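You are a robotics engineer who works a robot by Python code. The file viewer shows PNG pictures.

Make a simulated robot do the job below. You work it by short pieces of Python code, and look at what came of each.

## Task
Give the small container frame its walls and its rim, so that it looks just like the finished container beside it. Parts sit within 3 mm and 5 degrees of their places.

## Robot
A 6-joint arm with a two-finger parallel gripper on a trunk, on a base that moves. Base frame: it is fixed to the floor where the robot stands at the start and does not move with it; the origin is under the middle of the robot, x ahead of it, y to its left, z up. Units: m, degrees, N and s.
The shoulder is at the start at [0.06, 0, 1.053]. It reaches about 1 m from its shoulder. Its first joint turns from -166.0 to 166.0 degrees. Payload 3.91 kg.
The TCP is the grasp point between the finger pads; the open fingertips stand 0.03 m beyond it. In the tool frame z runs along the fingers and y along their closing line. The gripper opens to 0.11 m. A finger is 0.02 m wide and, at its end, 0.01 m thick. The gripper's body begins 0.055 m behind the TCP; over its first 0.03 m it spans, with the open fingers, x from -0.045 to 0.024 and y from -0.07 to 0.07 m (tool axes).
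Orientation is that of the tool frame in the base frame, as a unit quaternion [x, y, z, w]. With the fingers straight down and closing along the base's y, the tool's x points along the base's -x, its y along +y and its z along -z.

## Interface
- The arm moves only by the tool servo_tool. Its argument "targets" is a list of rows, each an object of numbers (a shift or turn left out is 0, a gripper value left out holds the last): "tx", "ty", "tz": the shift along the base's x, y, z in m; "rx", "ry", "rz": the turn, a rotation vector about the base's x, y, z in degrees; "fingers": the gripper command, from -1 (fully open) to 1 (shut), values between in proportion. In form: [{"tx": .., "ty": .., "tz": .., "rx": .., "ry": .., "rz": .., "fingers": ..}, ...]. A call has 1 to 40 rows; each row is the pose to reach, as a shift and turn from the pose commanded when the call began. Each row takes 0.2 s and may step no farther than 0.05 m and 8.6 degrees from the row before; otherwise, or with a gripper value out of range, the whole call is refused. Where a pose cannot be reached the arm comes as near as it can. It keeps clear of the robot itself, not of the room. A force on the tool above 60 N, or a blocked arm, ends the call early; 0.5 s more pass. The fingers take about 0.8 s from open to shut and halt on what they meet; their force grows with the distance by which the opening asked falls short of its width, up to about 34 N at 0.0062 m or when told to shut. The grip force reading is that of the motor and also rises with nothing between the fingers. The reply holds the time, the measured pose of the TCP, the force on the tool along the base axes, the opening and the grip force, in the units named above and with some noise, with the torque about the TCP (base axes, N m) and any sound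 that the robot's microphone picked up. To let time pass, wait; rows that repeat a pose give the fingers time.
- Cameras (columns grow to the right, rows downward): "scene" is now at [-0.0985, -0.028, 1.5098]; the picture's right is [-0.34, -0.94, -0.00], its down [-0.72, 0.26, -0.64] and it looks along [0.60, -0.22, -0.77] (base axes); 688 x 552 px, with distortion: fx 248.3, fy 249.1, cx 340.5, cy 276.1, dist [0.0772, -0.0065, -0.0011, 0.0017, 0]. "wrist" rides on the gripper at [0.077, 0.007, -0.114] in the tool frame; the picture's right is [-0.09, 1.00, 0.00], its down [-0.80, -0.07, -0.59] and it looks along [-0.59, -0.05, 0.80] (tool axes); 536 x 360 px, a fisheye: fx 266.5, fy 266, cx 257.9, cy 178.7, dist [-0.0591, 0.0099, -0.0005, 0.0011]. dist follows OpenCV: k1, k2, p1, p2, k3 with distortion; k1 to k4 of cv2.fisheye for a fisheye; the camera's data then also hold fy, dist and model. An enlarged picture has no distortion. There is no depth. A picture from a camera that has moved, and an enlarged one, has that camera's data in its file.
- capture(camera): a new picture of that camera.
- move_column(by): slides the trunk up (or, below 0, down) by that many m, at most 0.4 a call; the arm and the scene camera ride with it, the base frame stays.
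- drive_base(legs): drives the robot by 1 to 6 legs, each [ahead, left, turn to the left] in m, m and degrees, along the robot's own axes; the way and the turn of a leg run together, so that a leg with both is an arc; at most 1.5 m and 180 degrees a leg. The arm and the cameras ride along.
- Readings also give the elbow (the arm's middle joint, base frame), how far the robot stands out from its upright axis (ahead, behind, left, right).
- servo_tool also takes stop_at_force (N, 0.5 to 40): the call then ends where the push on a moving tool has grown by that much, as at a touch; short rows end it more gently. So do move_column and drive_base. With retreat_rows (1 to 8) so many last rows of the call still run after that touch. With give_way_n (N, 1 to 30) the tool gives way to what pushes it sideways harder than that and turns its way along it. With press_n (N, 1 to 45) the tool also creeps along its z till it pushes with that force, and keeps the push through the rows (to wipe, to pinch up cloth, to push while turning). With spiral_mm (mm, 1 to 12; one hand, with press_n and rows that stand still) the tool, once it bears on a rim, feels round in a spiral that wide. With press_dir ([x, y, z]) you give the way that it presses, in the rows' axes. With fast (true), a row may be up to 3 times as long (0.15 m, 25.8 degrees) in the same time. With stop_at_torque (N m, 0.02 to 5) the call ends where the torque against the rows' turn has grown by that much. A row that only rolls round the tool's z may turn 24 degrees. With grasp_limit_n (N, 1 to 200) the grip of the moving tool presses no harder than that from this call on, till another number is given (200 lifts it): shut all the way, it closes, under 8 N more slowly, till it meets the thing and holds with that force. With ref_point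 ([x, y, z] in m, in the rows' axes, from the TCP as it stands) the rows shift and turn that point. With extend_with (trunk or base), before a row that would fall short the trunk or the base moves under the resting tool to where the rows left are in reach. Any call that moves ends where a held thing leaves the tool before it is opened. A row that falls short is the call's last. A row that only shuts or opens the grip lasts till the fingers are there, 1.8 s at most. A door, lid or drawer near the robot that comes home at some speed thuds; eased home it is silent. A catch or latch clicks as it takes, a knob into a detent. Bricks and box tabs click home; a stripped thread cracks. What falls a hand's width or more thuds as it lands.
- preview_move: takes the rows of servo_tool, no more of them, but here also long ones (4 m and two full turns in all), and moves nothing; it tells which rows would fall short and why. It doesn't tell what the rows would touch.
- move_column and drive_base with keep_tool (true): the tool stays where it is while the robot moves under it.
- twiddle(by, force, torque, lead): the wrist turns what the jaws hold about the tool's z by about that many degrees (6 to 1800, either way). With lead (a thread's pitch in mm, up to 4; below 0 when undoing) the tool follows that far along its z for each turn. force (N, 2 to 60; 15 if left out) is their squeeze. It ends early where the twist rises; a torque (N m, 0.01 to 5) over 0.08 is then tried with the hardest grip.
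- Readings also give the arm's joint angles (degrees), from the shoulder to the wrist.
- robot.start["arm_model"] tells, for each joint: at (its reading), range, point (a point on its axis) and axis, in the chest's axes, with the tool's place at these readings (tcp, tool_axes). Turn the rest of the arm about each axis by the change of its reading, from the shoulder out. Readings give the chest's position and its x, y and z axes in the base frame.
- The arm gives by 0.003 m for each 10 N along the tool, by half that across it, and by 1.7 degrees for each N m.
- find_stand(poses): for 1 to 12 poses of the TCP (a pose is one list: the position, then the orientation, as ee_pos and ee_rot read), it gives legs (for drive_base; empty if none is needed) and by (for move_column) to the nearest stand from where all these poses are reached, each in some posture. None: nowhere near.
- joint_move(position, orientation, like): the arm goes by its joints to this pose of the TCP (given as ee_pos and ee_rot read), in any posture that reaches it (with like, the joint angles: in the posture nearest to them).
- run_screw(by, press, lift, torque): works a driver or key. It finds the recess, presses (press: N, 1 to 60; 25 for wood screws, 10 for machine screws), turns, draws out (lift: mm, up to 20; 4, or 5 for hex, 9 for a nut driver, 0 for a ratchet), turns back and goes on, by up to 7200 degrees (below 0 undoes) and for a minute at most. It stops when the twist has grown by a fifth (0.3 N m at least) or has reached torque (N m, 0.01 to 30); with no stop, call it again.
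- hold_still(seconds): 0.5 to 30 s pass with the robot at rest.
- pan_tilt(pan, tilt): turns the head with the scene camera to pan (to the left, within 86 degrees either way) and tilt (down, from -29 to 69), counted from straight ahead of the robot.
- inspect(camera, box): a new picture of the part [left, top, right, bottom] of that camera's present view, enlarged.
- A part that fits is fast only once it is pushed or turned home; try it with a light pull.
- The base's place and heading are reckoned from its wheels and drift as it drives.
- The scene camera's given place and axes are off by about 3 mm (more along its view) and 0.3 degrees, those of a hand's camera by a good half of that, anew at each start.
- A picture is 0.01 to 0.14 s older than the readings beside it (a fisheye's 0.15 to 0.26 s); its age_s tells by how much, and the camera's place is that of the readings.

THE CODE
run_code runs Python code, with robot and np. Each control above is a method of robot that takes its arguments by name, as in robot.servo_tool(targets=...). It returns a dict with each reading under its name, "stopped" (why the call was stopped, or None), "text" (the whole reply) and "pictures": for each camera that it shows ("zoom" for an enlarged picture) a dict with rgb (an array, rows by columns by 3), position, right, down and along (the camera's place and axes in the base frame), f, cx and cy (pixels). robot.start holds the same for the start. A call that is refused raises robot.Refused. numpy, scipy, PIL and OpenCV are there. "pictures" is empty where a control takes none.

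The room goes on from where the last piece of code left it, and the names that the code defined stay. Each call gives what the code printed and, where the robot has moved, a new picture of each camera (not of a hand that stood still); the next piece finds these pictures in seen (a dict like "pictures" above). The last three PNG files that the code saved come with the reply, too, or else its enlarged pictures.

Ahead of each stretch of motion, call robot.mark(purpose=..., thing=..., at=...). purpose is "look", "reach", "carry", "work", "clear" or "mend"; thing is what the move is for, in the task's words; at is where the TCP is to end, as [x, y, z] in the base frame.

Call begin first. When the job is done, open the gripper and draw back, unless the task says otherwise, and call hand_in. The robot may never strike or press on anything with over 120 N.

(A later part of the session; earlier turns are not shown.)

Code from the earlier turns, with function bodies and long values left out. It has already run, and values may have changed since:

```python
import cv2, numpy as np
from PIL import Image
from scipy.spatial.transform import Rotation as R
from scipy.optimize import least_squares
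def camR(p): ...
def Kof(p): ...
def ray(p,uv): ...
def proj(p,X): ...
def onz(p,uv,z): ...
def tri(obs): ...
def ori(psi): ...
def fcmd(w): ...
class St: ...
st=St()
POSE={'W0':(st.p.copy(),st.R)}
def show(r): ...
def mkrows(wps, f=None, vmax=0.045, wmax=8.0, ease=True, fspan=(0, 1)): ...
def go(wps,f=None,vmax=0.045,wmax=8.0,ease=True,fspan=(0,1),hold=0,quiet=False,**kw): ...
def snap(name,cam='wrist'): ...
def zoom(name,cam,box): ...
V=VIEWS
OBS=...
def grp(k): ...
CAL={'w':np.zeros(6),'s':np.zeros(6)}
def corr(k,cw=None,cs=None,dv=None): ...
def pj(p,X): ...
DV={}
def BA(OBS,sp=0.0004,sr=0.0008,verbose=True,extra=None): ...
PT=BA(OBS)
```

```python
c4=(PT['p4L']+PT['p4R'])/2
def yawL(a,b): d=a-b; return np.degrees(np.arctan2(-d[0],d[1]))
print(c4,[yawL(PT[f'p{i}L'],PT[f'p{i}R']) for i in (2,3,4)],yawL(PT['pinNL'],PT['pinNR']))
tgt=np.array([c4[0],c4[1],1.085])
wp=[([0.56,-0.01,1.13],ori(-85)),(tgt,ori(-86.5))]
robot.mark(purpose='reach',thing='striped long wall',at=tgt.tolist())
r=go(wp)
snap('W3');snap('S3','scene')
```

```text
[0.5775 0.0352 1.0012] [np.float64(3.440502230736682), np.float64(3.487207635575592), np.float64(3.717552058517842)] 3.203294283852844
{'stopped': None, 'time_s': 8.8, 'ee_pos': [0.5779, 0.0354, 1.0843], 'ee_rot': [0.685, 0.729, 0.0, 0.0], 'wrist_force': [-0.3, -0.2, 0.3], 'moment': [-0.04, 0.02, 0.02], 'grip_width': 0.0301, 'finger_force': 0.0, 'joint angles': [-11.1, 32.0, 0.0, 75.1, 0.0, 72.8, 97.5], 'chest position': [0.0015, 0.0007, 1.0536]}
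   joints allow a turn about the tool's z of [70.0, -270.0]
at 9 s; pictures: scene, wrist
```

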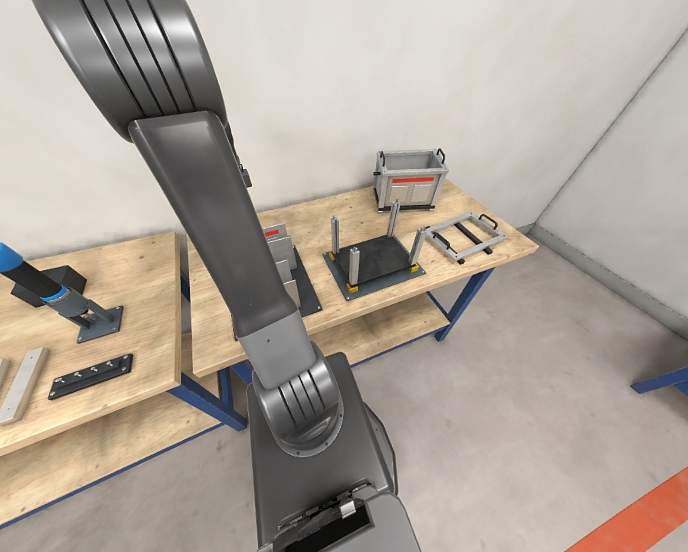

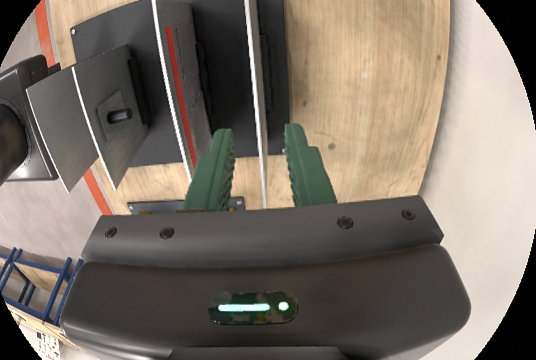

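```python
zoom('W3a','wrist',[25,20,215,200])
zoom('W3b','wrist',[140,0,300,120])
zoom('W3c','wrist',[205,105,315,215])
```

```text
at 9 s; pictures: 044_zoom.png, 045_zoom.png, 046_zoom.png
```

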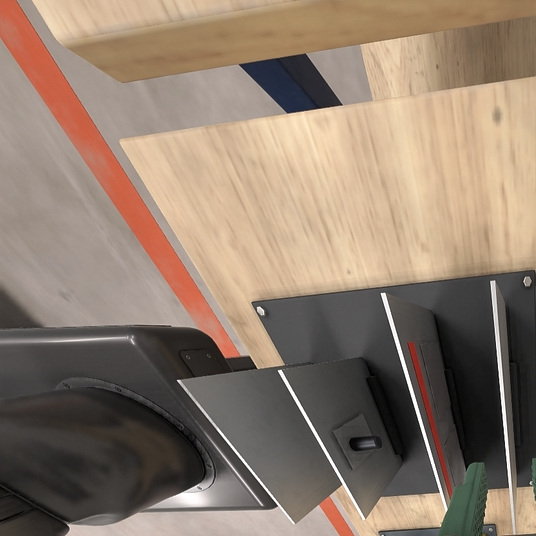

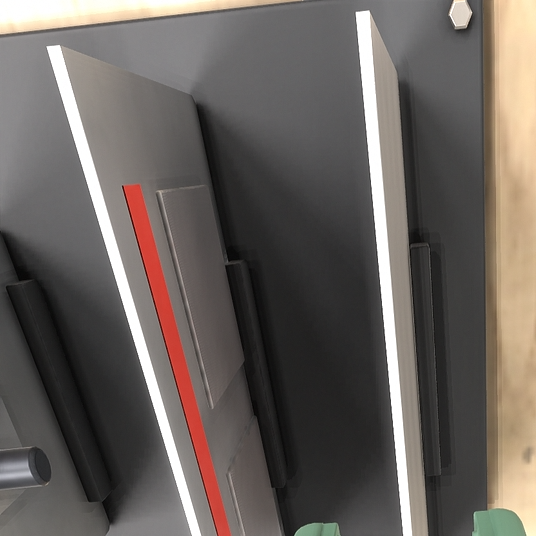

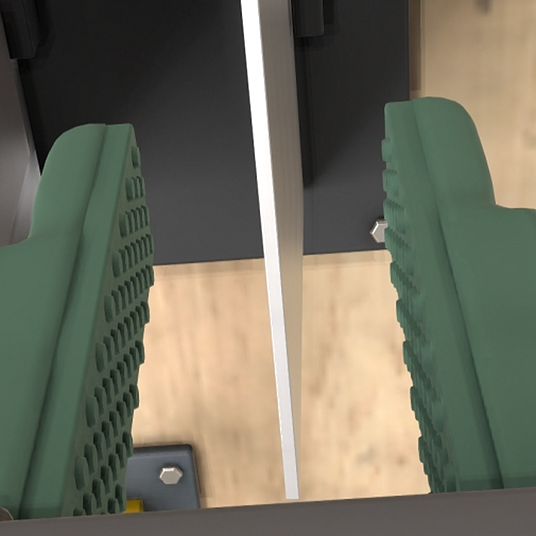

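```python
zoom('W3d','wrist',[70,70,150,195])
zoom('S3r','scene',[255,215,335,320])
zoom('W3e','wrist',[50,10,140,100])
```

```text
at 9 s; pictures: 047_zoom.png, 048_zoom.png, 049_zoom.png
```

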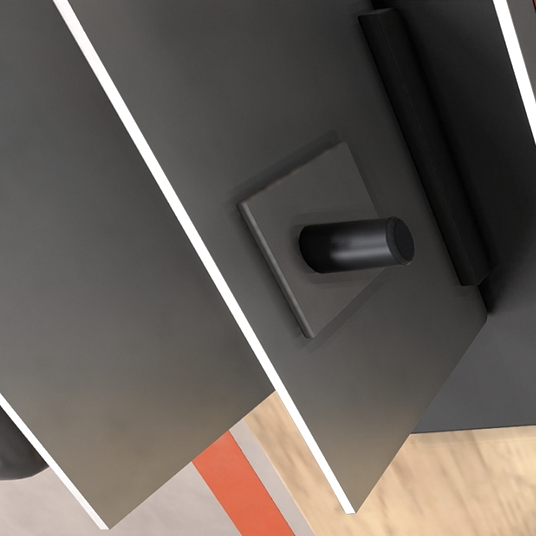

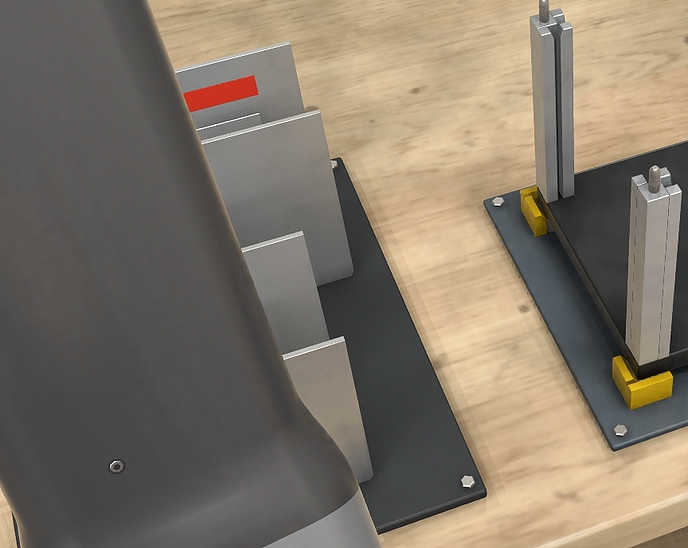

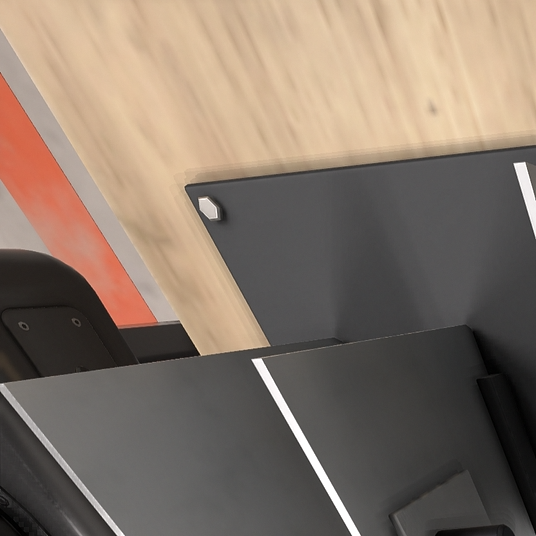

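```python
OBS['p4L']+=[('W3b',363,12)];OBS['p3L']+=[('W3b',54,46)];OBS['p2L']+=[('W3e',257,359)];OBS['p1L']+=[('W3a',180,380)]
OBS['p4R']+=[('W3c',292,498),('S3r',290,43)];OBS['p3R']+=[('S3r',319,111)];OBS['p2R']+=[('W3d',350,513),('S3r',303,232)]
OBS['p1R']=[('W3d',106,528),('S3r',344,338),('W1p12',249,359)]
OBS['rackNL']+=[('W3e',208,208)];OBS['rackNR']+=[('S3r',468,481)]
OBS['boltFL']=[('W2fl',385,23),('W3c',169,475),('S3r',498,201)]
POSE['Z1']=POSE['Z2']=POSE['W0']
PT=BA(OBS)
def cv(k):
    return corr(k,dv=DV.get(grp(k)))
def onplane(k,uv,p0,n):
    p=cv(k);v=ray(p,uv);o=p['position'];return o+v*((np.array(p0)-o)@n)/(v@n)
n=np.array([np.cos(np.radians(3.4)),np.sin(np.radians(3.4)),0])
p0=PT['p2L']+n*0.0035
print('plate',[onplane('W3d',uv,p0,n) for uv in [(240,205),(308,338),(344,141)]])
print('knob root',[onplane('W3d',uv,p0,n) for uv in [(308,226),(318,273)]])
p0=PT['p3L']+n*0.0015
print('p3 field top, stripe',[onplane('W3b',uv,p0,n) for uv in [(157,191),(123,186),(140,185),(193,96)]])
print('thick', np.linalg.norm(onz(cv('W3b'),(356,12),1.001)-onz(cv('W3b'),(370,11),1.001)))
pp,q=POSE['W3c']
for uv in [(133,124),(385,102)]:
    print(q.inv().apply(onplane('W3c',uv,pp+q.apply([0,0,0.03]),np.array([0,0,1.]))-pp))
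for i in (1,2,3,4): print(i,(PT[f'p{i}L']+PT[f'p{i}R'])/2,np.linalg.norm(PT[f'p{i}L']-PT[f'p{i}R']),yawL(PT[f'p{i}L'],PT[f'p{i}R']))
```

```text
wrist [ 0.6931 -2.4724 -0.9598] [ 0.1326 -0.0823 -0.016 ] sd [0.9349 1.5654 1.6818] [0.1152 0.0944 0.1134]
scene [-4.6448 -1.5637 -1.4632] [ 0.1869 -0.2246  0.0741]
W1 [-0.1611 -0.041  -0.5533] [-0.0174  0.059  -0.0207]
W2 [ 0.3539 -0.1537  0.056 ] [-0.0174 -0.037   0.0159]
W3 [-0.1866  0.158   0.4297] [-0.0143  0.0059  0.0026]
pinNR [ 0.3712 -0.4496  1.0415] [1.1 1.1 2.6] [1.1, 0.6]
pinNL [ 0.3592 -0.2227  1.0426] [1.  0.9 2.3] [0.6, 0.2, 0.4]
pinFL [ 0.5155 -0.2146  1.0424] [0.7 0.7 2.3] [0.8, 0.3, 0.2]
NLtop [ 0.3524 -0.2164  1.0269] [1.  0.9 2.3] [0.7, 0.9, 1.2]
NRtop [ 0.3648 -0.4562  1.0269] [1.1 1.2 2.6] [1.6, 0.9]
NLfoot [ 0.3539 -0.2358  0.8859] [1.1 1.  2.9] [0.3, 0.1]
FLfoot [ 0.5043 -0.2281  0.8853] [1.  0.8 2.8] [0.6, 0.5]
FLlipA [ 0.5025 -0.2083  1.0267] [0.7 0.7 2.3] [1.7, 1.6, 2.6]
boltNR [ 0.345  -0.4797  0.8578] [1.2 1.3 3.1] [0.5, 0.3, 0.5]
boltNL [ 0.3299 -0.1962  0.8587] [1.1 1.1 2.7] [1.4, 1.7, 1.2]
rackNR [ 0.3244 -0.0984  0.8607] [1.3 1.3 2.9] [0.7, 0.7, 0.4]
rackFR [ 0.6169 -0.0826  0.861 ] [2.3 1.3 6.2] [0.3, 0.1]
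rackNL [0.3111 0.1441 0.8609] [1.6 1.7 2.6] [1.3, 0.5, 0.8]
p2R [ 0.4209 -0.0428  0.9978] [1.  1.1 2.3] [0.1, 0.8, 0.2, 0.9]
p3R [ 0.5155 -0.0726  0.9973] [1.1 1.  2.6] [0.4, 0.3, 0.2]
p4R [ 0.585  -0.0691  0.9968] [0.8 0.9 2.3] [0.2, 0.8, 0.5, 0.7]
p1L [0.3333 0.0948 0.9979] [1.5 1.6 2.4] [0.5, 0.8, 1.3]
p2L [0.4135 0.0993 0.9979] [1.3 1.3 2.3] [0.3, 0.6, 0.3]
p3L [0.5039 0.1394 0.9975] [1.2 1.3 2.4] [0.5, 0.9, 0.5]
p4L [0.5736 0.143  0.9978] [1.1 1.3 2.5] [0.7, 1.2, 0.5]
rNL [ 0.3538 -0.6098  0.8746] [1.7 3.  4.5] [0.2, 0.2]
rNR [ 0.3843 -0.8351  0.8751] [2.2 5.3 5. ] [0.6, 0.4]
rFR [ 0.5403 -0.8139  0.8749] [4.5 7.7 7.2] [0.6, 0.4]
p1R [ 0.3407 -0.0472  0.9973] [1.2 1.2 2.3] [0.7, 0.5, 1.1]
boltFL [ 0.5419 -0.1848  0.8581] [0.8 0.9 2.8] [0.6, 1.5, 1.2]
plate [array([0.42  , 0.0484, 0.9829]), array([0.4223, 0.0102, 0.9836]), array([0.4199, 0.0498, 0.9271])]
knob root [array([0.4208, 0.035 , 0.9615]), array([0.4215, 0.0228, 0.9668])]
p3 field top, stripe [array([0.5071, 0.1112, 0.954 ]), array([0.507 , 0.1131, 0.9821]), array([0.507 , 0.113 , 0.9681]), array([0.5055, 0.1376, 0.8838])]
thick 0.003028239138107232
[ 0.0137 -0.0123  0.03  ]
[0.0139 0.0196 0.03  ]
1 [0.337  0.0238 0.9976] 0.14221248879171886 2.969840603880203
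2 [0.4172 0.0283 0.9979] 0.1422499962899503 2.972334035905131
3 [0.5097 0.0334 0.9974] 0.21230783243007895 3.1212872386737716
4 [0.5793 0.0369 0.9973] 0.21247844142048722 3.067591091483452
at 9 s; pictures: none, as the robot has not moved
```

```python
zoom('W3g1','wrist',[95,195,185,270])
zoom('W3g2','wrist',[330,185,420,260])
zoom('W3g3','wrist',[205,110,315,170])
```

```text
at 9 s; pictures: 050_zoom.png, 051_zoom.png, 052_zoom.png
```

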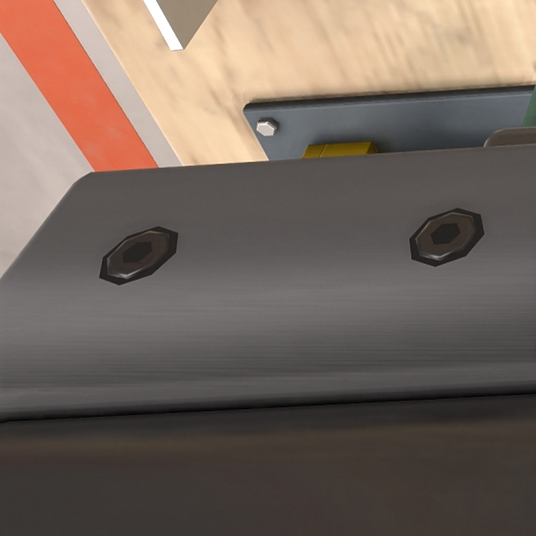

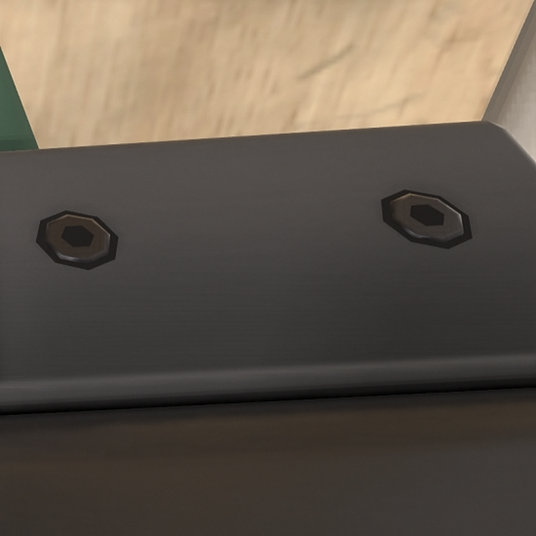

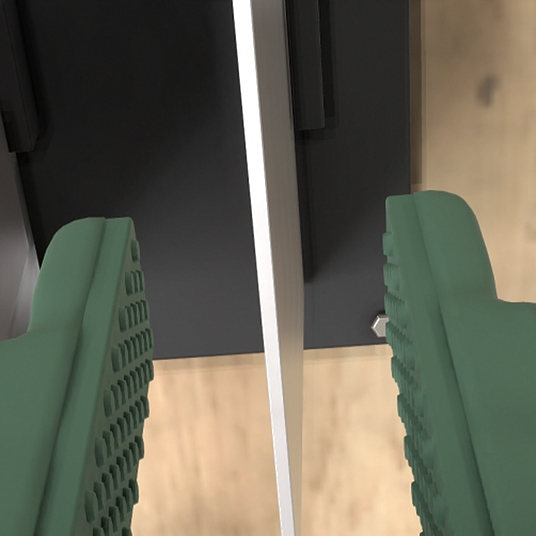

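```python
for k in ['W0','W1','W2','W3']:
    pp,q=POSE[k];p=V[k];print(k,pp,q.as_quat(),q.inv().apply(p['position']-pp),q.inv().apply(camR(p)).round(4).tolist())
# nominal mount = mean over views
MC=np.array([0.077,0.007,-0.114])
def toolcam(k,cw):
    pp,q=POSE[k];M=q.inv().apply(camR(V[k]))
    p=dict(V[k]);pos=MC+M.T@cw[:3];M=(R.from_matrix(M.T)*R.from_rotvec(cw[3:])).as_matrix().T
    p['position']=pos;p['right'],p['down'],p['along']=M;return p
for cw in (np.zeros(6),CAL['w']):
    for k,uv,ax,val in [('W3g1',(138,252),0,.024),('W3g2',(427,215),0,.024),('W3g1',(445,234),0,.024),('W3g2',(77,236),0,.024),('W3g3',(132,218),2,.03),('W3g3',(386,196),2,.03)]:
        p=toolcam(k,cw);v=ray(p,uv);o=p['position'];print(k,o+v*(val-o[ax])/v[ax])
```

```text
W0 [ 0.0307 -0.4485  1.1776] [0.    1.    0.001 0.   ] [ 0.0757  0.0077 -0.1153] [[-0.0865, 0.9963, 0.0015], [-0.8002, -0.0685, -0.5958], [-0.5935, -0.0528, 0.8031]]
W1 [ 0.3923 -0.349   1.2008] [0.087  0.9962 0.     0.001 ] [ 0.0773  0.0073 -0.1156] [[-0.085, 0.9964, 0.0012], [-0.8008, -0.0675, -0.5951], [-0.5929, -0.0515, 0.8036]]
W2 [ 0.4814 -0.1686  1.2122] [ 0.608  0.794 -0.001 -0.001] [ 0.0766  0.0074 -0.1146] [[-0.091, 0.9959, -0.0009], [-0.8009, -0.0737, -0.5942], [-0.5918, -0.0533, 0.8043]]
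W3 [0.5779 0.0354 1.0843] [0.6848 0.7288 0.     0.    ] [ 0.0779  0.009  -0.1144] [[-0.0881, 0.9961, 0.0004], [-0.8018, -0.0707, -0.5934], [-0.5911, -0.0526, 0.8049]]
W3g1 [ 0.024  -0.0451 -0.065 ]
W3g2 [ 0.024   0.0474 -0.0651]
W3g1 [ 0.024  -0.0242 -0.0651]
W3g2 [ 0.024   0.0266 -0.065 ]
W3g3 [ 0.0098 -0.0149  0.03  ]
W3g3 [0.0099 0.0171 0.03  ]
W3g1 [ 0.024  -0.0468 -0.0618]
W3g2 [ 0.024   0.0502 -0.0618]
W3g1 [ 0.024  -0.0249 -0.0618]
W3g2 [ 0.024   0.0284 -0.0618]
W3g3 [ 0.013 -0.014  0.03 ]
W3g3 [0.0132 0.0178 0.03  ]
at 9 s; pictures: none, as the robot has not moved
```

```python
MT=np.mean([POSE[k][1].inv().apply(camR(V[k])) for k in ['W0','W1','W2','W3']],axis=0);u,s_,vt=np.linalg.svd(MT);MT=u@vt
print(MT)
MC=np.array([0.077,0.0073,-0.1143])
def toolcam(k,cw):
    p=dict(V[k]);pos=MC+MT.T@cw[:3];M=(R.from_matrix(MT.T)*R.from_rotvec(cw[3:])).as_matrix().T
    p['position']=pos;p['right'],p['down'],p['along']=M;return p
GF=[('W3g1',(138,252),0,.024),('W3g2',(427,215),0,.024),('W3g1',(445,234),0,.024),('W3g2',(77,236),0,.024),('W3g3',(132,218),2,.03),('W3g3',(386,196),2,.03)]
def gfeat(cw):
    o_=[]
    for k,uv,ax,val in GF:
        p=toolcam(k,cw);v=np.array([(uv[0]-p['cx'])/p['f'],(uv[1]-p['cy'])/p['f'],1])@np.array([p['right'],p['down'],p['along']]);o=p['position'];o_.append(o+v*(val-o[ax])/v[ax])
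    return np.array(o_)
def gres(cw):
    g=gfeat(cw)
    return np.array([(g[0,1]+g[1,1])/2/.0005,(g[2,1]+g[3,1])/2/.0005,(g[4,1]+g[5,1])/2/.0005,((g[4,0]+g[5,0])/2-0.01)/.0008,(g[0,2]-g[1,2])/.0003,(g[:4,2].mean()+.065)/.0015])
def BA(OBS,sp=0.0003,sr=0.0005,verbose=True,extra=None):
    names=list(OBS); gs=sorted({grp(o[0]) for n in names for o in OBS[n] if o[0][0]=='W'})
    X0=np.array([tri([(corr(o[0]),o[1:]) for o in OBS[n]])[0] for n in names])
    ks=sorted({o[0] for n in names for o in OBS[n]})
    def res(x,det=False):
        cw,cs=x[:6],x[6:12];dv={g:x[12+6*i:18+6*i] for i,g in enumerate(gs)};X=x[12+6*len(gs):].reshape(-1,3)
        C={k:corr(k,cw,cs,dv.get(grp(k))) for k in ks}
        e=[(pj(C[o[0]],X[i])-o[1:])/1.5 for i,n in enumerate(names) for o in OBS[n]]
        if det: return e
        pr=[cw[:3]/0.002,cw[3:]/0.0035,cs[:3]/0.004,cs[3:]/0.006,gres(cw)]+[np.r_[d[:3]/sp,d[3:]/sr] for d in dv.values()]
        if extra: pr.append(extra(dict(zip(names,X))))
        return np.concatenate(e+pr)
    s=least_squares(res,np.r_[CAL['w'],CAL['s'],np.zeros(6*len(gs)),X0.ravel()],loss='soft_l1',f_scale=2,x_scale=0.001)
    x=s.x;CAL['w']=x[:6];CAL['s']=x[6:12];X=x[12+6*len(gs):].reshape(-1,3)
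    for i,g in enumerate(gs): DV[g]=x[12+6*i:18+6*i]
    cov=np.linalg.inv(s.jac.T@s.jac);sd=np.sqrt(np.diag(cov))
    print('cost',s.cost,'wrist',x[:3]*1e3,np.degrees(x[3:6]),'sd',sd[:3]*1e3,np.degrees(sd[3:6]));print('scene',x[6:9]*1e3,np.degrees(x[9:12]));print('grip res',gres(x[:6]))
    for g in gs: print(g,DV[g][:3]*1e3,np.degrees(DV[g][3:]))
    e=res(x,True);j=0;sdX=sd[12+6*len(gs):].reshape(-1,3)
    for i,n in enumerate(names):
        m=len(OBS[n])
        if verbose: print(n,X[i],np.round(sdX[i]*1e3,1),[round(1.5*float(np.linalg.norm(a)),1) for a in e[j:j+m]])
        j+=m
    return dict(zip(names,X))
def extra(P):
    a=P['pinNL']-P['pinNR'];b=P['pinFL']-P['pinNL']
    return np.array([a[2]/.0003,b[2]/.0003,(a@b)/np.linalg.norm(a)/.0002,(P['NLfoot'][2]-P['FLfoot'][2])/.0005,(P['boltNR'][2]-P['boltNL'][2])/.0004,(P['boltFL'][2]-P['boltNL'][2])/.0004,(P['rackFR'][2]-P['rackNR'][2])/.0004]+[(P[f'p{i}L'][2]-P[f'p{i}R'][2])/.0004 for i in (1,2,3,4)])
OBS['boltNL']+=[('W3g1',266,128)]
PT=BA(OBS,extra=extra)
print(gfeat(CAL['w']))
for i in (1,2,3,4): print(i,(PT[f'p{i}L']+PT[f'p{i}R'])/2,np.linalg.norm(PT[f'p{i}L']-PT[f'p{i}R']),yawL(PT[f'p{i}L'],PT[f'p{i}R']))
print(np.linalg.norm(PT['pinNL']-PT['pinNR']),np.linalg.norm(PT['pinNL']-PT['pinFL']),yawL(PT['pinNL'],PT['pinNR']))
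```

```text
[[-0.0876  0.9962  0.0006]
 [-0.8009 -0.0701 -0.5946]
 [-0.5923 -0.0526  0.804 ]]
cost 28.58368585679964 wrist [-1.2105 -0.6135 -3.1392] [ 0.0899  0.0493 -0.1485] sd [0.3705 0.701  1.5251] [0.0945 0.0651 0.082 ]
scene [-1.6767 -2.0885 -4.0778] [ 0.2627 -0.3353 -0.1026]
grip res [ 0.9406  0.7672  0.7781  1.4615 -1.052  -0.1596]
W1 [-0.5101  0.1456 -0.5876] [-0.0143  0.0511 -0.006 ]
W2 [ 0.9377 -0.2564  0.0764] [-0.0152 -0.0333  0.0159]
W3 [-0.118   0.0849  0.3802] [-0.0086  0.003   0.0026]
pinNR [ 0.3711 -0.4507  1.0451] [0.8 0.6 1.3] [1.6, 0.8]
pinNL [ 0.3585 -0.224   1.0452] [0.7 0.6 1.3] [0.6, 0.3, 0.8]
pinFL [ 0.5149 -0.2154  1.0452] [0.5 0.5 1.3] [0.5, 0.3, 0.2]
NLtop [ 0.3517 -0.2178  1.0295] [0.7 0.7 1.3] [0.8, 0.7, 0.8]
NRtop [ 0.3649 -0.4575  1.0299] [0.9 0.8 1.6] [1.5, 0.8]
NLfoot [ 0.3534 -0.2372  0.8883] [0.8 0.8 1.7] [0.5, 0.2]
FLfoot [ 0.5037 -0.2289  0.8883] [0.8 0.6 1.6] [0.7, 0.5]
FLlipA [ 0.5018 -0.2091  1.0295] [0.5 0.6 1.4] [2.0, 2.0, 2.8]
boltNR [ 0.3452 -0.481   0.8612] [1.  0.8 1.6] [0.2, 0.4, 0.9]
boltNL [ 0.3292 -0.1976  0.8612] [0.8 0.8 1.5] [1.2, 2.1, 1.2, 0.5]
rackNR [ 0.3233 -0.0998  0.8634] [1.  1.  1.9] [0.8, 0.6, 0.3]
rackFR [ 0.616  -0.083   0.8634] [1.3 1.1 1.9] [0.4, 0.1]
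rackNL [0.3092 0.1427 0.8634] [1.1 1.3 1.6] [1.1, 0.3, 0.7]
p2R [ 0.4196 -0.0437  1.0005] [0.7 0.8 1.4] [0.1, 0.9, 0.2, 1.0]
p3R [ 0.5143 -0.0733  1.0003] [0.8 0.8 1.5] [0.3, 0.4, 0.2]
p4R [ 0.5838 -0.0695  0.9999] [0.5 0.7 1.4] [0.3, 0.8, 0.8, 0.7]
p1L [0.3314 0.0938 1.0002] [0.9 1.3 1.4] [0.9, 1.0, 1.3]
p2L [0.4117 0.0984 1.0005] [0.8 1.1 1.4] [0.5, 0.9, 0.4]
p3L [0.5021 0.1388 1.0003] [0.7 1.1 1.5] [0.7, 1.2, 0.7]
p4L [0.5718 0.1427 1.0001] [0.6 1.  1.5] [0.6, 2.0, 0.6]
rNL [ 0.3545 -0.6111  0.8778] [1.5 2.8 3.8] [0.0, 0.0]
rNR [ 0.3858 -0.8363  0.8782] [2.  4.9 4.2] [0.2, 0.1]
rFR [ 0.5414 -0.8138  0.8788] [4.4 7.3 6.5] [0.3, 0.2]
p1R [ 0.3394 -0.0485  1.0001] [0.9 1.  1.3] [0.7, 0.8, 0.9]
boltFL [ 0.5412 -0.1854  0.8612] [0.6 0.7 1.6] [0.7, 1.7, 1.1]
[[ 0.024  -0.0479 -0.0654]
 [ 0.024   0.0488 -0.0651]
 [ 0.024  -0.0262 -0.0654]
 [ 0.024   0.0269 -0.0651]
 [ 0.011  -0.0159  0.03  ]
 [ 0.0113  0.0167  0.03  ]]
1 [0.3354 0.0226 1.0001] 0.1424790253105501 3.2381397890133035
2 [0.4156 0.0273 1.0005] 0.14234521331226133 3.178749471590561
3 [0.5082 0.0327 1.0003] 0.21244187257098224 3.302028233330616
4 [0.5778 0.0366 1.    ] 0.21257542408761307 3.252824134586867
0.22696188668956122 0.15663089948772846 3.179349146377079
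at 9 s; pictures: none, as the robot has not moved
```

```python
def hand(p=None):
    if p is None: p=robot.capture(camera='wrist')['pictures']['wrist']
    q=R.from_matrix(camR(p).T@MT); return np.array(p['position'])-q.apply(MC),q
def rel(q,psi): return np.degrees((q*ori(psi).inv()).as_rotvec())
hp,hq=hand(V['W3']);print(hp,hp-st.p,rel(hq,-86.5))
for k,c,ps in [('W1',[0.39,-0.35,1.2],-10),('W2',[0.48,-0.17,1.21],-75)]:
    a,b=hand(V[k]);print(a-c,rel(b,ps))
off=hp-st.p
c4=(PT['p4L']+PT['p4R'])/2
tgt=np.array([c4[0],c4[1],0.996])
robot.mark(purpose='reach',thing='striped long wall',at=tgt.tolist())
r=go([(tgt-off*[1,1,0],ori(-86.75))],vmax=0.03,f=fcmd(0.02))
hp,hq=hand(snap('W4'));print(hp,rel(hq,-86.75))
zoom('W4a','wrist',[205,105,315,215])
```

```text
[0.5795 0.0366 1.0843] [ 0.002   0.0014 -0.0007] [ 0.0874 -0.0131  0.0378]
[0.0021 0.0012 0.0021] [-0.0552 -0.1364  0.1694]
[0.0015 0.0011 0.0025] [ 0.0208  0.0836 -0.0776]
{'stopped': None, 'time_s': 10.0, 'ee_pos': [0.5791, 0.0371, 0.9971], 'ee_rot': [0.687, 0.726, -0.001, -0.002], 'wrist_force': [-0.3, 0.5, -0.4], 'moment': [0.02, 0.0, 0.01], 'grip_width': 0.0201, 'finger_force': 0.0, 'joint angles': [-11.4, 38.0, 0.0, 81.4, 0.0, 60.7, 98.2], 'chest position': [0.0017, 0.0008, 1.0536]}
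   joints allow a turn about the tool's z of [70.0, -270.0]
[0.5775 0.0372 0.9961] [ 0.0225  0.1357 -0.0769]
at 10 s; pictures: scene, wrist, 055_zoom.png
```

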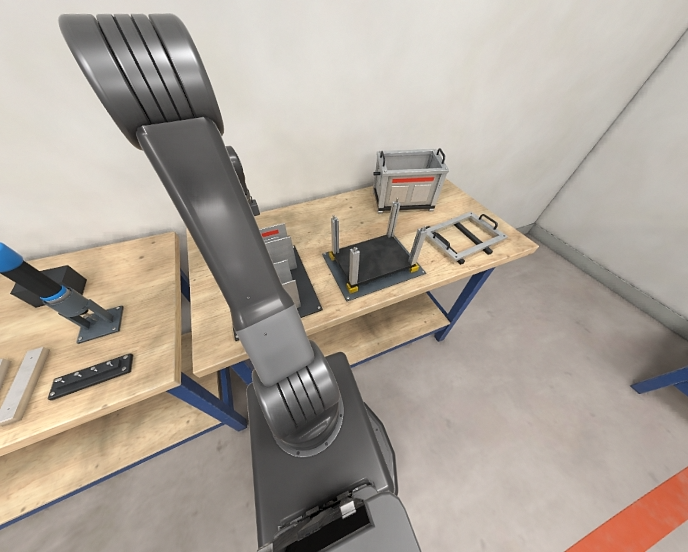

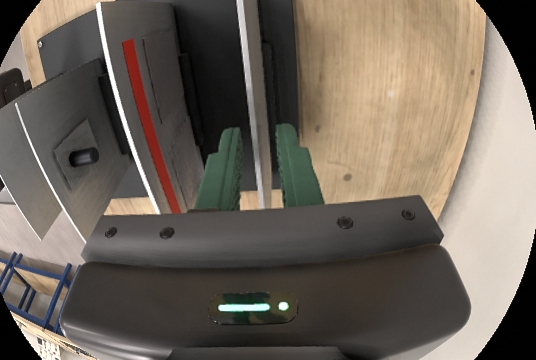

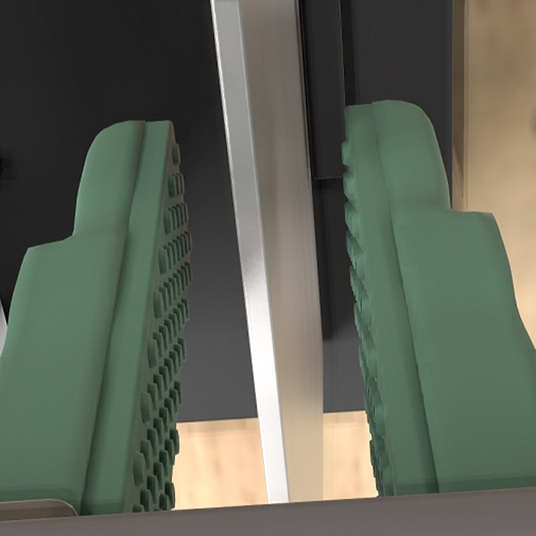

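```python
def grip(f,n=1,**kw):
    r=robot.servo_tool(targets=[dict(fingers=f)]*n,**kw); st.f=f; st.last=r; show(r); return r
r=grip(1.0)
hp,hq=hand(snap('W5'));print(hp,rel(hq,-86.75))
zoom('W5a','wrist',[150,0,370,100])
```

```text
{'stopped': None, 'time_s': 10.7, 'ee_pos': [0.5789, 0.0375, 0.997], 'ee_rot': [0.687, 0.727, 0.005, 0.004], 'wrist_force': [3.8, -0.2, 0.1], 'moment': [0.0, -0.57, 0.04], 'grip_width': 0.0027, 'finger_force': 34.0, 'joint angles': [-11.4, 37.7, 0.0, 81.9, -0.2, 59.6, 98.2], 'chest position': [0.0013, -0.0007, 1.0532]}
   mean force [2.37, 0.39, -0.09]
   joints allow a turn about the tool's z of [70.0, -270.0]
[0.5782 0.0377 0.998 ] [ 0.0465 -0.7234 -0.0276]
at 11 s; pictures: scene, wrist, 059_zoom.png
```

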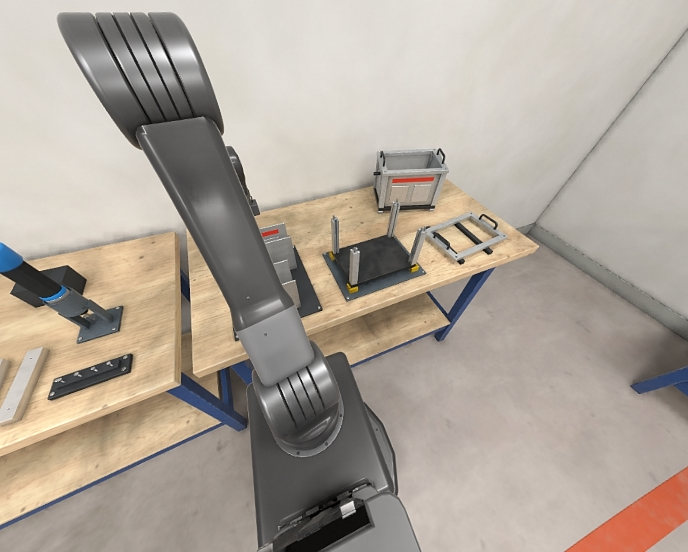

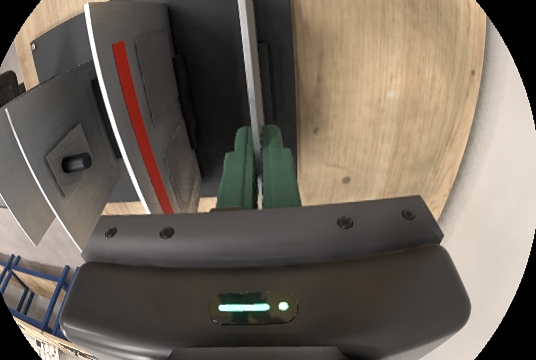

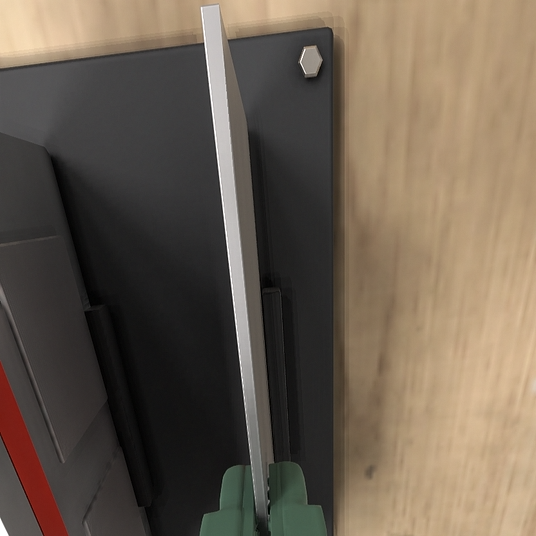

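```python
from PIL import ImageDraw
def crop(k,box,s=4,name='c.png',pts=None,grid=20):
    im=Image.fromarray(V[k]['rgb']).crop(box); im=im.resize((im.width*s,im.height*s),Image.BICUBIC); d=ImageDraw.Draw(im)
    if grid:
        for x in range((box[0]//grid+1)*grid,box[2],grid): X=(x-box[0]+.5)*s; d.line([X,0,X,8],fill='red'); d.text((X+2,8),str(x),fill='red')
        for y in range((box[1]//grid+1)*grid,box[3],grid): Y=(y-box[1]+.5)*s; d.line([0,Y,8,Y],fill='red'); d.text((10,Y-5),str(y),fill='red')
    if pts is not None:
        for u,v in pts:
            X=(u-box[0]+.5)*s;Y=(v-box[1]+.5)*s; d.ellipse([X-2,Y-2,X+2,Y+2],fill='blue')
    if name: im.save(name)
    return im
FY=3.18
def fax(a=None):
    a=np.radians(FY if a is None else a); return np.array([np.cos(a),np.sin(a),0]),np.array([-np.sin(a),np.cos(a),0])
ex,ey=fax();FC=(PT['pinNR']+PT['pinFL'])/2;ZT=1.0295;print(FC)
def rect(k,c,z,half=0.02,res=0.0001,e=None):
    e1,e2=e if e else (ex,ey)
    n=int(2*half/res);g=(np.arange(n)+.5)*res-half
    A,B=np.meshgrid(-g,-g,indexing='ij') # rows: +x up, cols: +y left
    X=np.array([c[0],c[1],z])+A[...,None]*e1+B[...,None]*e2
    uv=pj(cv(k),X.reshape(-1,3)).reshape(n,n,2).astype(np.float32)
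    im=Image.fromarray(cv2.remap(V[k]['rgb'],uv[...,0],uv[...,1],cv2.INTER_CUBIC));d=ImageDraw.Draw(im)
    for m in np.arange(-half+0.005,half,0.005):
        t=(half-m)/res
        d.line([t,0,t,8],fill='red');d.text((t-6,10),'%d'%round(m*1e3),fill='red');d.line([0,t,8,t],fill='red');d.text((10,t-5),'%d'%round(m*1e3),fill='red')
    t=half/res;d.line([t-5,t,t+5,t],fill='blue');d.line([t,t-5,t,t+5],fill='blue')
    return im
def tile(ims,name,cols=2):
    w=max(i.width for i in ims);h=max(i.height for i in ims);rows=-(-len(ims)//cols);o=Image.new('RGB',(w*cols,h*rows))
    for i,m in enumerate(ims): o.paste(m,((i%cols)*w,(i//cols)*h))
    o.save(name)
tile([rect('W2fl',PT['pinFL'],ZT),rect('W1fl',PT['pinFL'],ZT),rect('W1fr',PT['pinFL']+PT['pinNR']-PT['pinNL'],ZT),rect('W2nl',PT['pinNL'],ZT),rect('W1nl',PT['pinNL'],ZT),rect('W1nr',PT['pinNR'],ZT)],'t.png',3)
```

```text
[ 0.443  -0.333   1.0452]
at 11 s; pictures: t.png
```

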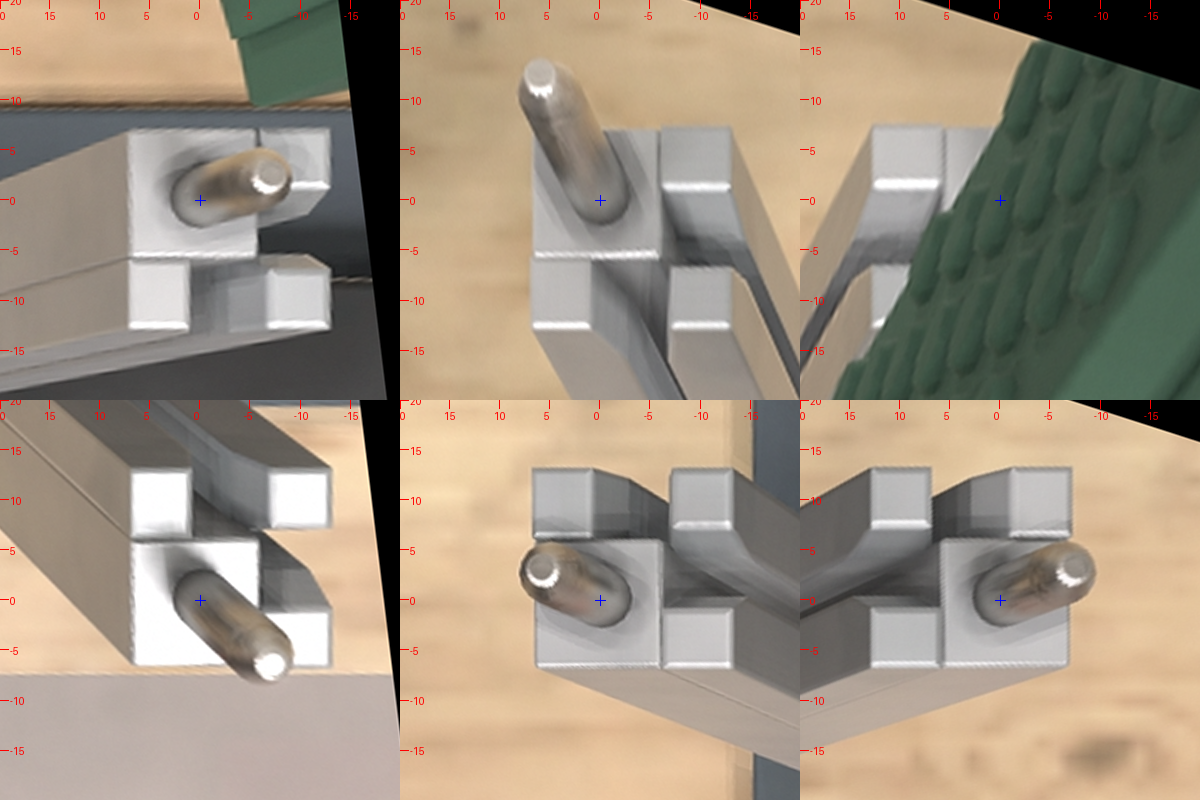

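```python
FC=np.array([0.443,-0.333,0]);ex,ey=fax()
SL=dict(front=FC-0.075*ex,back=FC+0.075*ex,left=FC+0.11*ey,right=FC-0.11*ey);print(SL)
psi=-90+FY
tgt=SL['front']+[0,0,1.182]+0.0008*ey
o=np.array([0.0018,0.0013,0.001])
p=st.p
wp=[(p+[0.0015,0,0.02],ori(-86.75)),([p[0],p[1],1.16],ori(psi)),([0.54,-0.03,1.21],ori(psi)),([0.39,-0.30,1.215],ori(psi)),(tgt-o+[0,0,0.025],ori(psi)),(tgt-o,ori(psi))]
print(robot.preview_move(targets=mkrows(wp))['text'])
robot.mark(purpose='carry',thing='striped long wall',at=(SL['front']+[0,0,1.027]).tolist())
r=go(wp,vmax=0.04)
hp,hq=hand(snap('W6'));print(hp,hp-tgt,rel(hq,psi));snap('S6','scene')
zoom('W6a','wrist',[150,0,370,100])
```

```text
{'front': array([ 0.3681, -0.3372,  0.    ]), 'back': array([ 0.5179, -0.3288,  0.    ]), 'left': array([ 0.4369, -0.2232,  0.    ]), 'right': array([ 0.4491, -0.4428,  0.    ])}
every row is in reach
{'stopped': None, 'time_s': 14.7, 'ee_pos': [0.3657, -0.3362, 1.1811], 'ee_rot': [0.688, 0.725, 0.0, -0.002], 'wrist_force': [-0.3, -0.1, -2.8], 'moment': [0.02, 0.0, 0.03], 'grip_width': 0.0027, 'finger_force': 34.0, 'joint angles': [39.4, 19.6, 0.0, 76.5, -0.2, 84.1, 47.5], 'chest position': [0.0003, -0.0005, 1.052]}
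   joints allow a turn about the tool's z of [120.0, -220.0]
[ 0.3657 -0.3375  1.1824] [-0.0024 -0.0011  0.0004] [ 0.0396  0.265  -0.0335]
at 15 s; pictures: scene, wrist, 065_zoom.png
```

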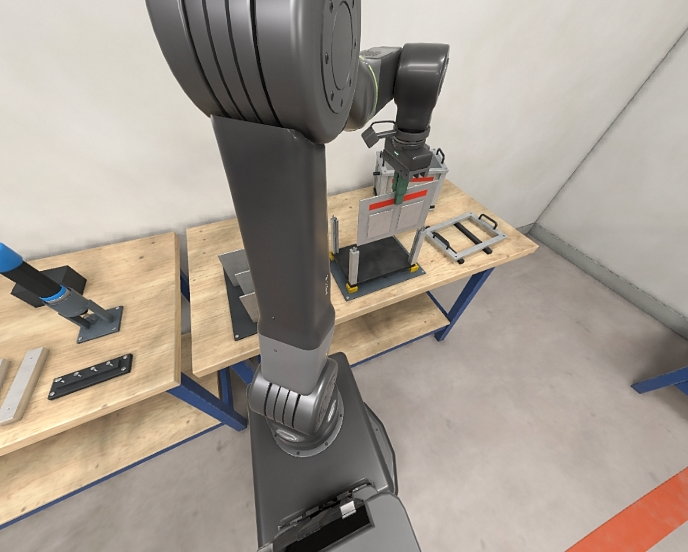

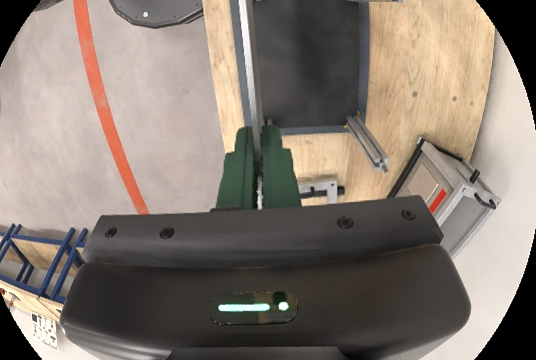

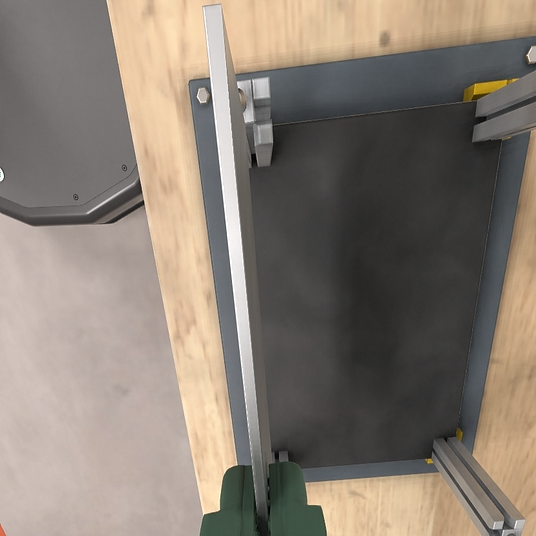

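```python
zoom('W6b','wrist',[215,0,305,22])
zoom('S6a','scene',[335,215,385,265])
zoom('S6b','scene',[395,200,445,250])
zoom('W6c','wrist',[340,110,400,175])
zoom('W6d','wrist',[385,130,505,240])
Image.fromarray(V['W6b']['rgb']).save('a.png')
tile([Image.fromarray(V['S6a']['rgb']),Image.fromarray(V['S6b']['rgb'])],'b.png')
tile([Image.fromarray(V['W6c']['rgb']),Image.fromarray(V['W6d']['rgb'])],'c.png')
```

```text
at 15 s; pictures: a.png, b.png, c.png
```

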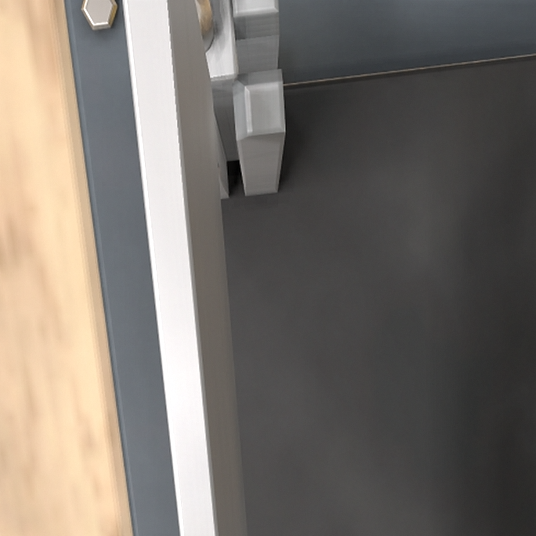

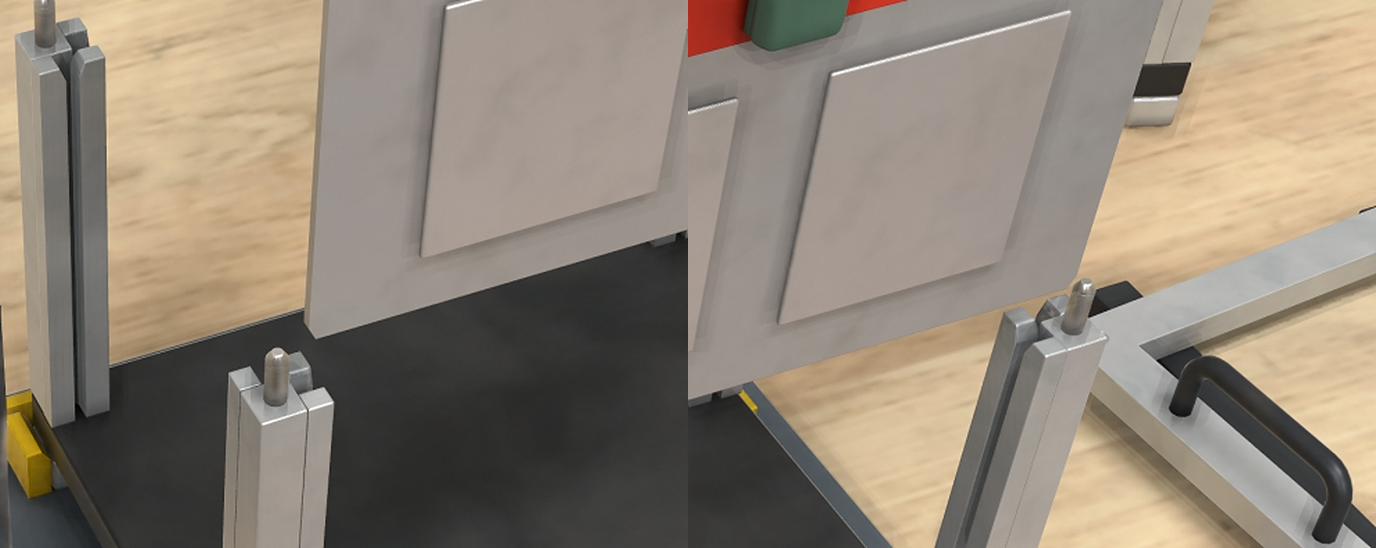

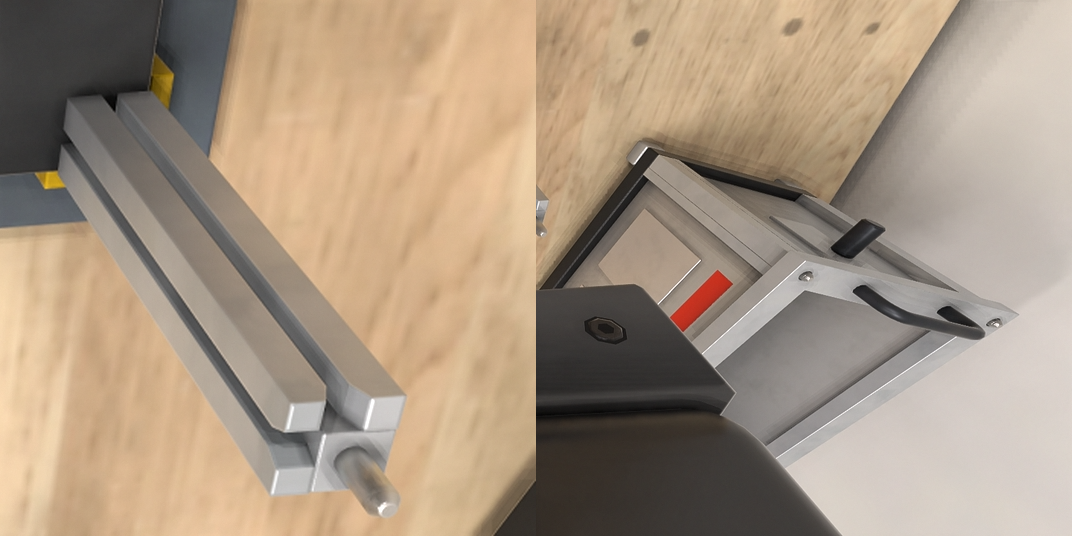

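```python
PIN={n:FC+a*0.078*ex+b*0.113*ey+[0,0,1.045] for n,a,b in [('NL',-1,1),('NR',-1,-1),('FL',1,1),('FR',1,-1)]};print(PIN)
tile([rect('W6b',PIN['NL'],ZT),rect('W6a',PIN['NL'],ZT),rect('W6c',PIN['FR'],ZT)],'t.png',3)
def tplane(k,uv,ax,val):
    p=toolcam(k,CAL['w']);v=ray(p,uv);o=p['position'];return o+v*(val-o[ax])/v[ax]
print('top end',tplane('W6a',(211,5),2,-0.003),tplane('W5a',(211,5),2,-0.003))
print('top edge',[tplane('W6b',uv,2,-0.003) for uv in [(124,0),(168,0),(179,535),(213,535)]])
print('bottom edge +y side',[tplane('W6b',uv,2,0.137) for uv in [(221,200),(246,535)]])
hp,hq=hand(V['W6'])
def panel_pts(hp,hq,L=0.212,x0=0,zt=-0.003,yy=0):
    return hp+hq.apply([[x0+L/2,yy,zt+0.137],[x0+L/2-0.003,yy,zt+0.14],[x0-L/2+0.003,yy,zt+0.14],[x0-L/2,yy,zt+0.137]])
P=panel_pts(hp,hq,yy=-0.0015)
print([( (a-FC)@ex,(a-FC)@ey,a[2]) for a in P])
print(pj(cv('S6a'),P[:2]),pj(cv('S6a'),PIN['NL']),pj(cv('S6b'),P[2:]),pj(cv('S6b'),PIN['NR']))
```

```text
{'NL': array([ 0.3589, -0.2245,  1.045 ]), 'NR': array([ 0.3714, -0.4502,  1.045 ]), 'FL': array([ 0.5146, -0.2158,  1.045 ]), 'FR': array([ 0.5271, -0.4415,  1.045 ])}
top end [ 0.1057  0.0003 -0.003 ] [ 0.1057  0.0003 -0.003 ]
top edge [array([ 0.0957, -0.001 , -0.003 ]), array([ 0.0955,  0.0019, -0.003 ]), array([ 0.0651, -0.0011, -0.003 ]), array([ 0.0649,  0.0016, -0.003 ])]
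bottom edge +y side [array([0.0923, 0.0018, 0.137 ]), array([0.0465, 0.0015, 0.137 ])]
[(np.float64(-0.07947355723328658), np.float64(0.1059168622712227), np.float64(1.0484704263102813)), (np.float64(-0.07948905613405413), np.float64(0.10291970752533344), np.float64(1.04546762375046)), (np.float64(-0.07960997553184923), np.float64(-0.10308016498043907), np.float64(1.0452729288488287)), (np.float64(-0.07959799855528929), np.float64(-0.10608300652112572), np.float64(1.0482700606833597))]
[[307.4669 336.6644]
 [317.9222 342.3805]] [278.2908 350.9184] [[368.234  294.387 ]
 [380.5493 282.5423]] [395.8871 282.3048]
at 15 s; pictures: t.png
```

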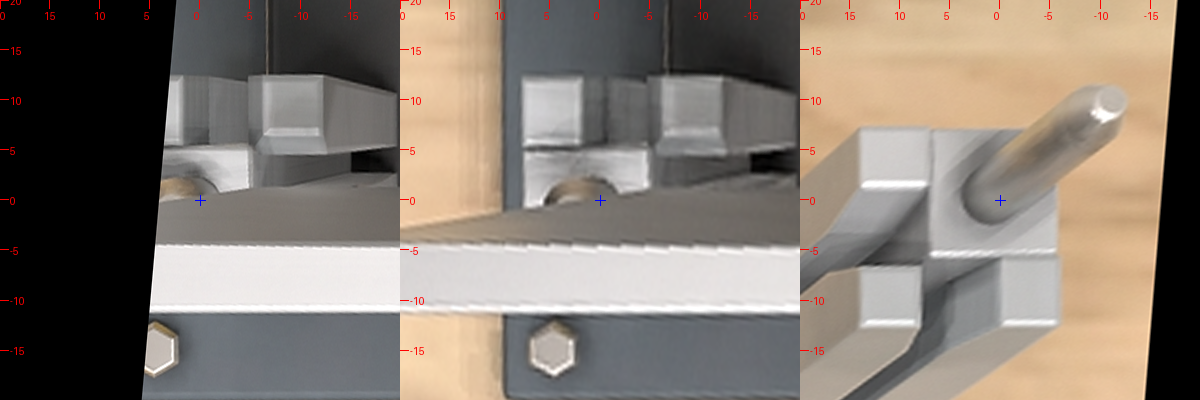

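```python
dq=R.from_rotvec(np.radians([-0.04,-0.26,0]))
p1=st.p+0.0018*ex+0.0014*ey
q1=dq*st.R
wp=[(p1+[0,0,-0.008],q1),(p1+[0,0,-0.162],q1)]
r=go(wp,vmax=0.008,ease=False,stop_at_force=10)
hp,hq=hand(snap('W7'));print(hp,(hp-FC)@ex,(hp-FC)@ey,rel(hq,psi))
zoom('S7','scene',[325,195,435,305])
```

```text
{'stopped': "stopped in row 21: the force on the tool changed by as much as was asked; the commanded pose now lies on the row's line, as far along as the tool got", 'time_s': 21.9, 'ee_pos': [0.3692, -0.3356, 1.026], 'ee_rot': [0.686, 0.727, -0.001, 0.001], 'wrist_force': [-2.8, 0.2, 0.1], 'moment': [-0.11, 0.07, -0.03], 'grip_width': 0.0027, 'finger_force': 33.9, 'joint angles': [39.1, 28.8, 0.0, 91.2, -0.1, 59.8, 47.7], 'chest position': [0.0002, -0.0005, 1.0519]}
   joints allow a turn about the tool's z of [120.0, -220.0]
   stopped in row 21 the force on the tool changed by as much as was asked; the commanded pose now lies on the row's line, as far along as the tool got
[ 0.3686 -0.3364  1.0253] -0.07444499809433289 0.0007688331932842982 [-0.0873 -0.1006  0.0324]
at 22 s; pictures: scene, wrist, 074_zoom.png
```

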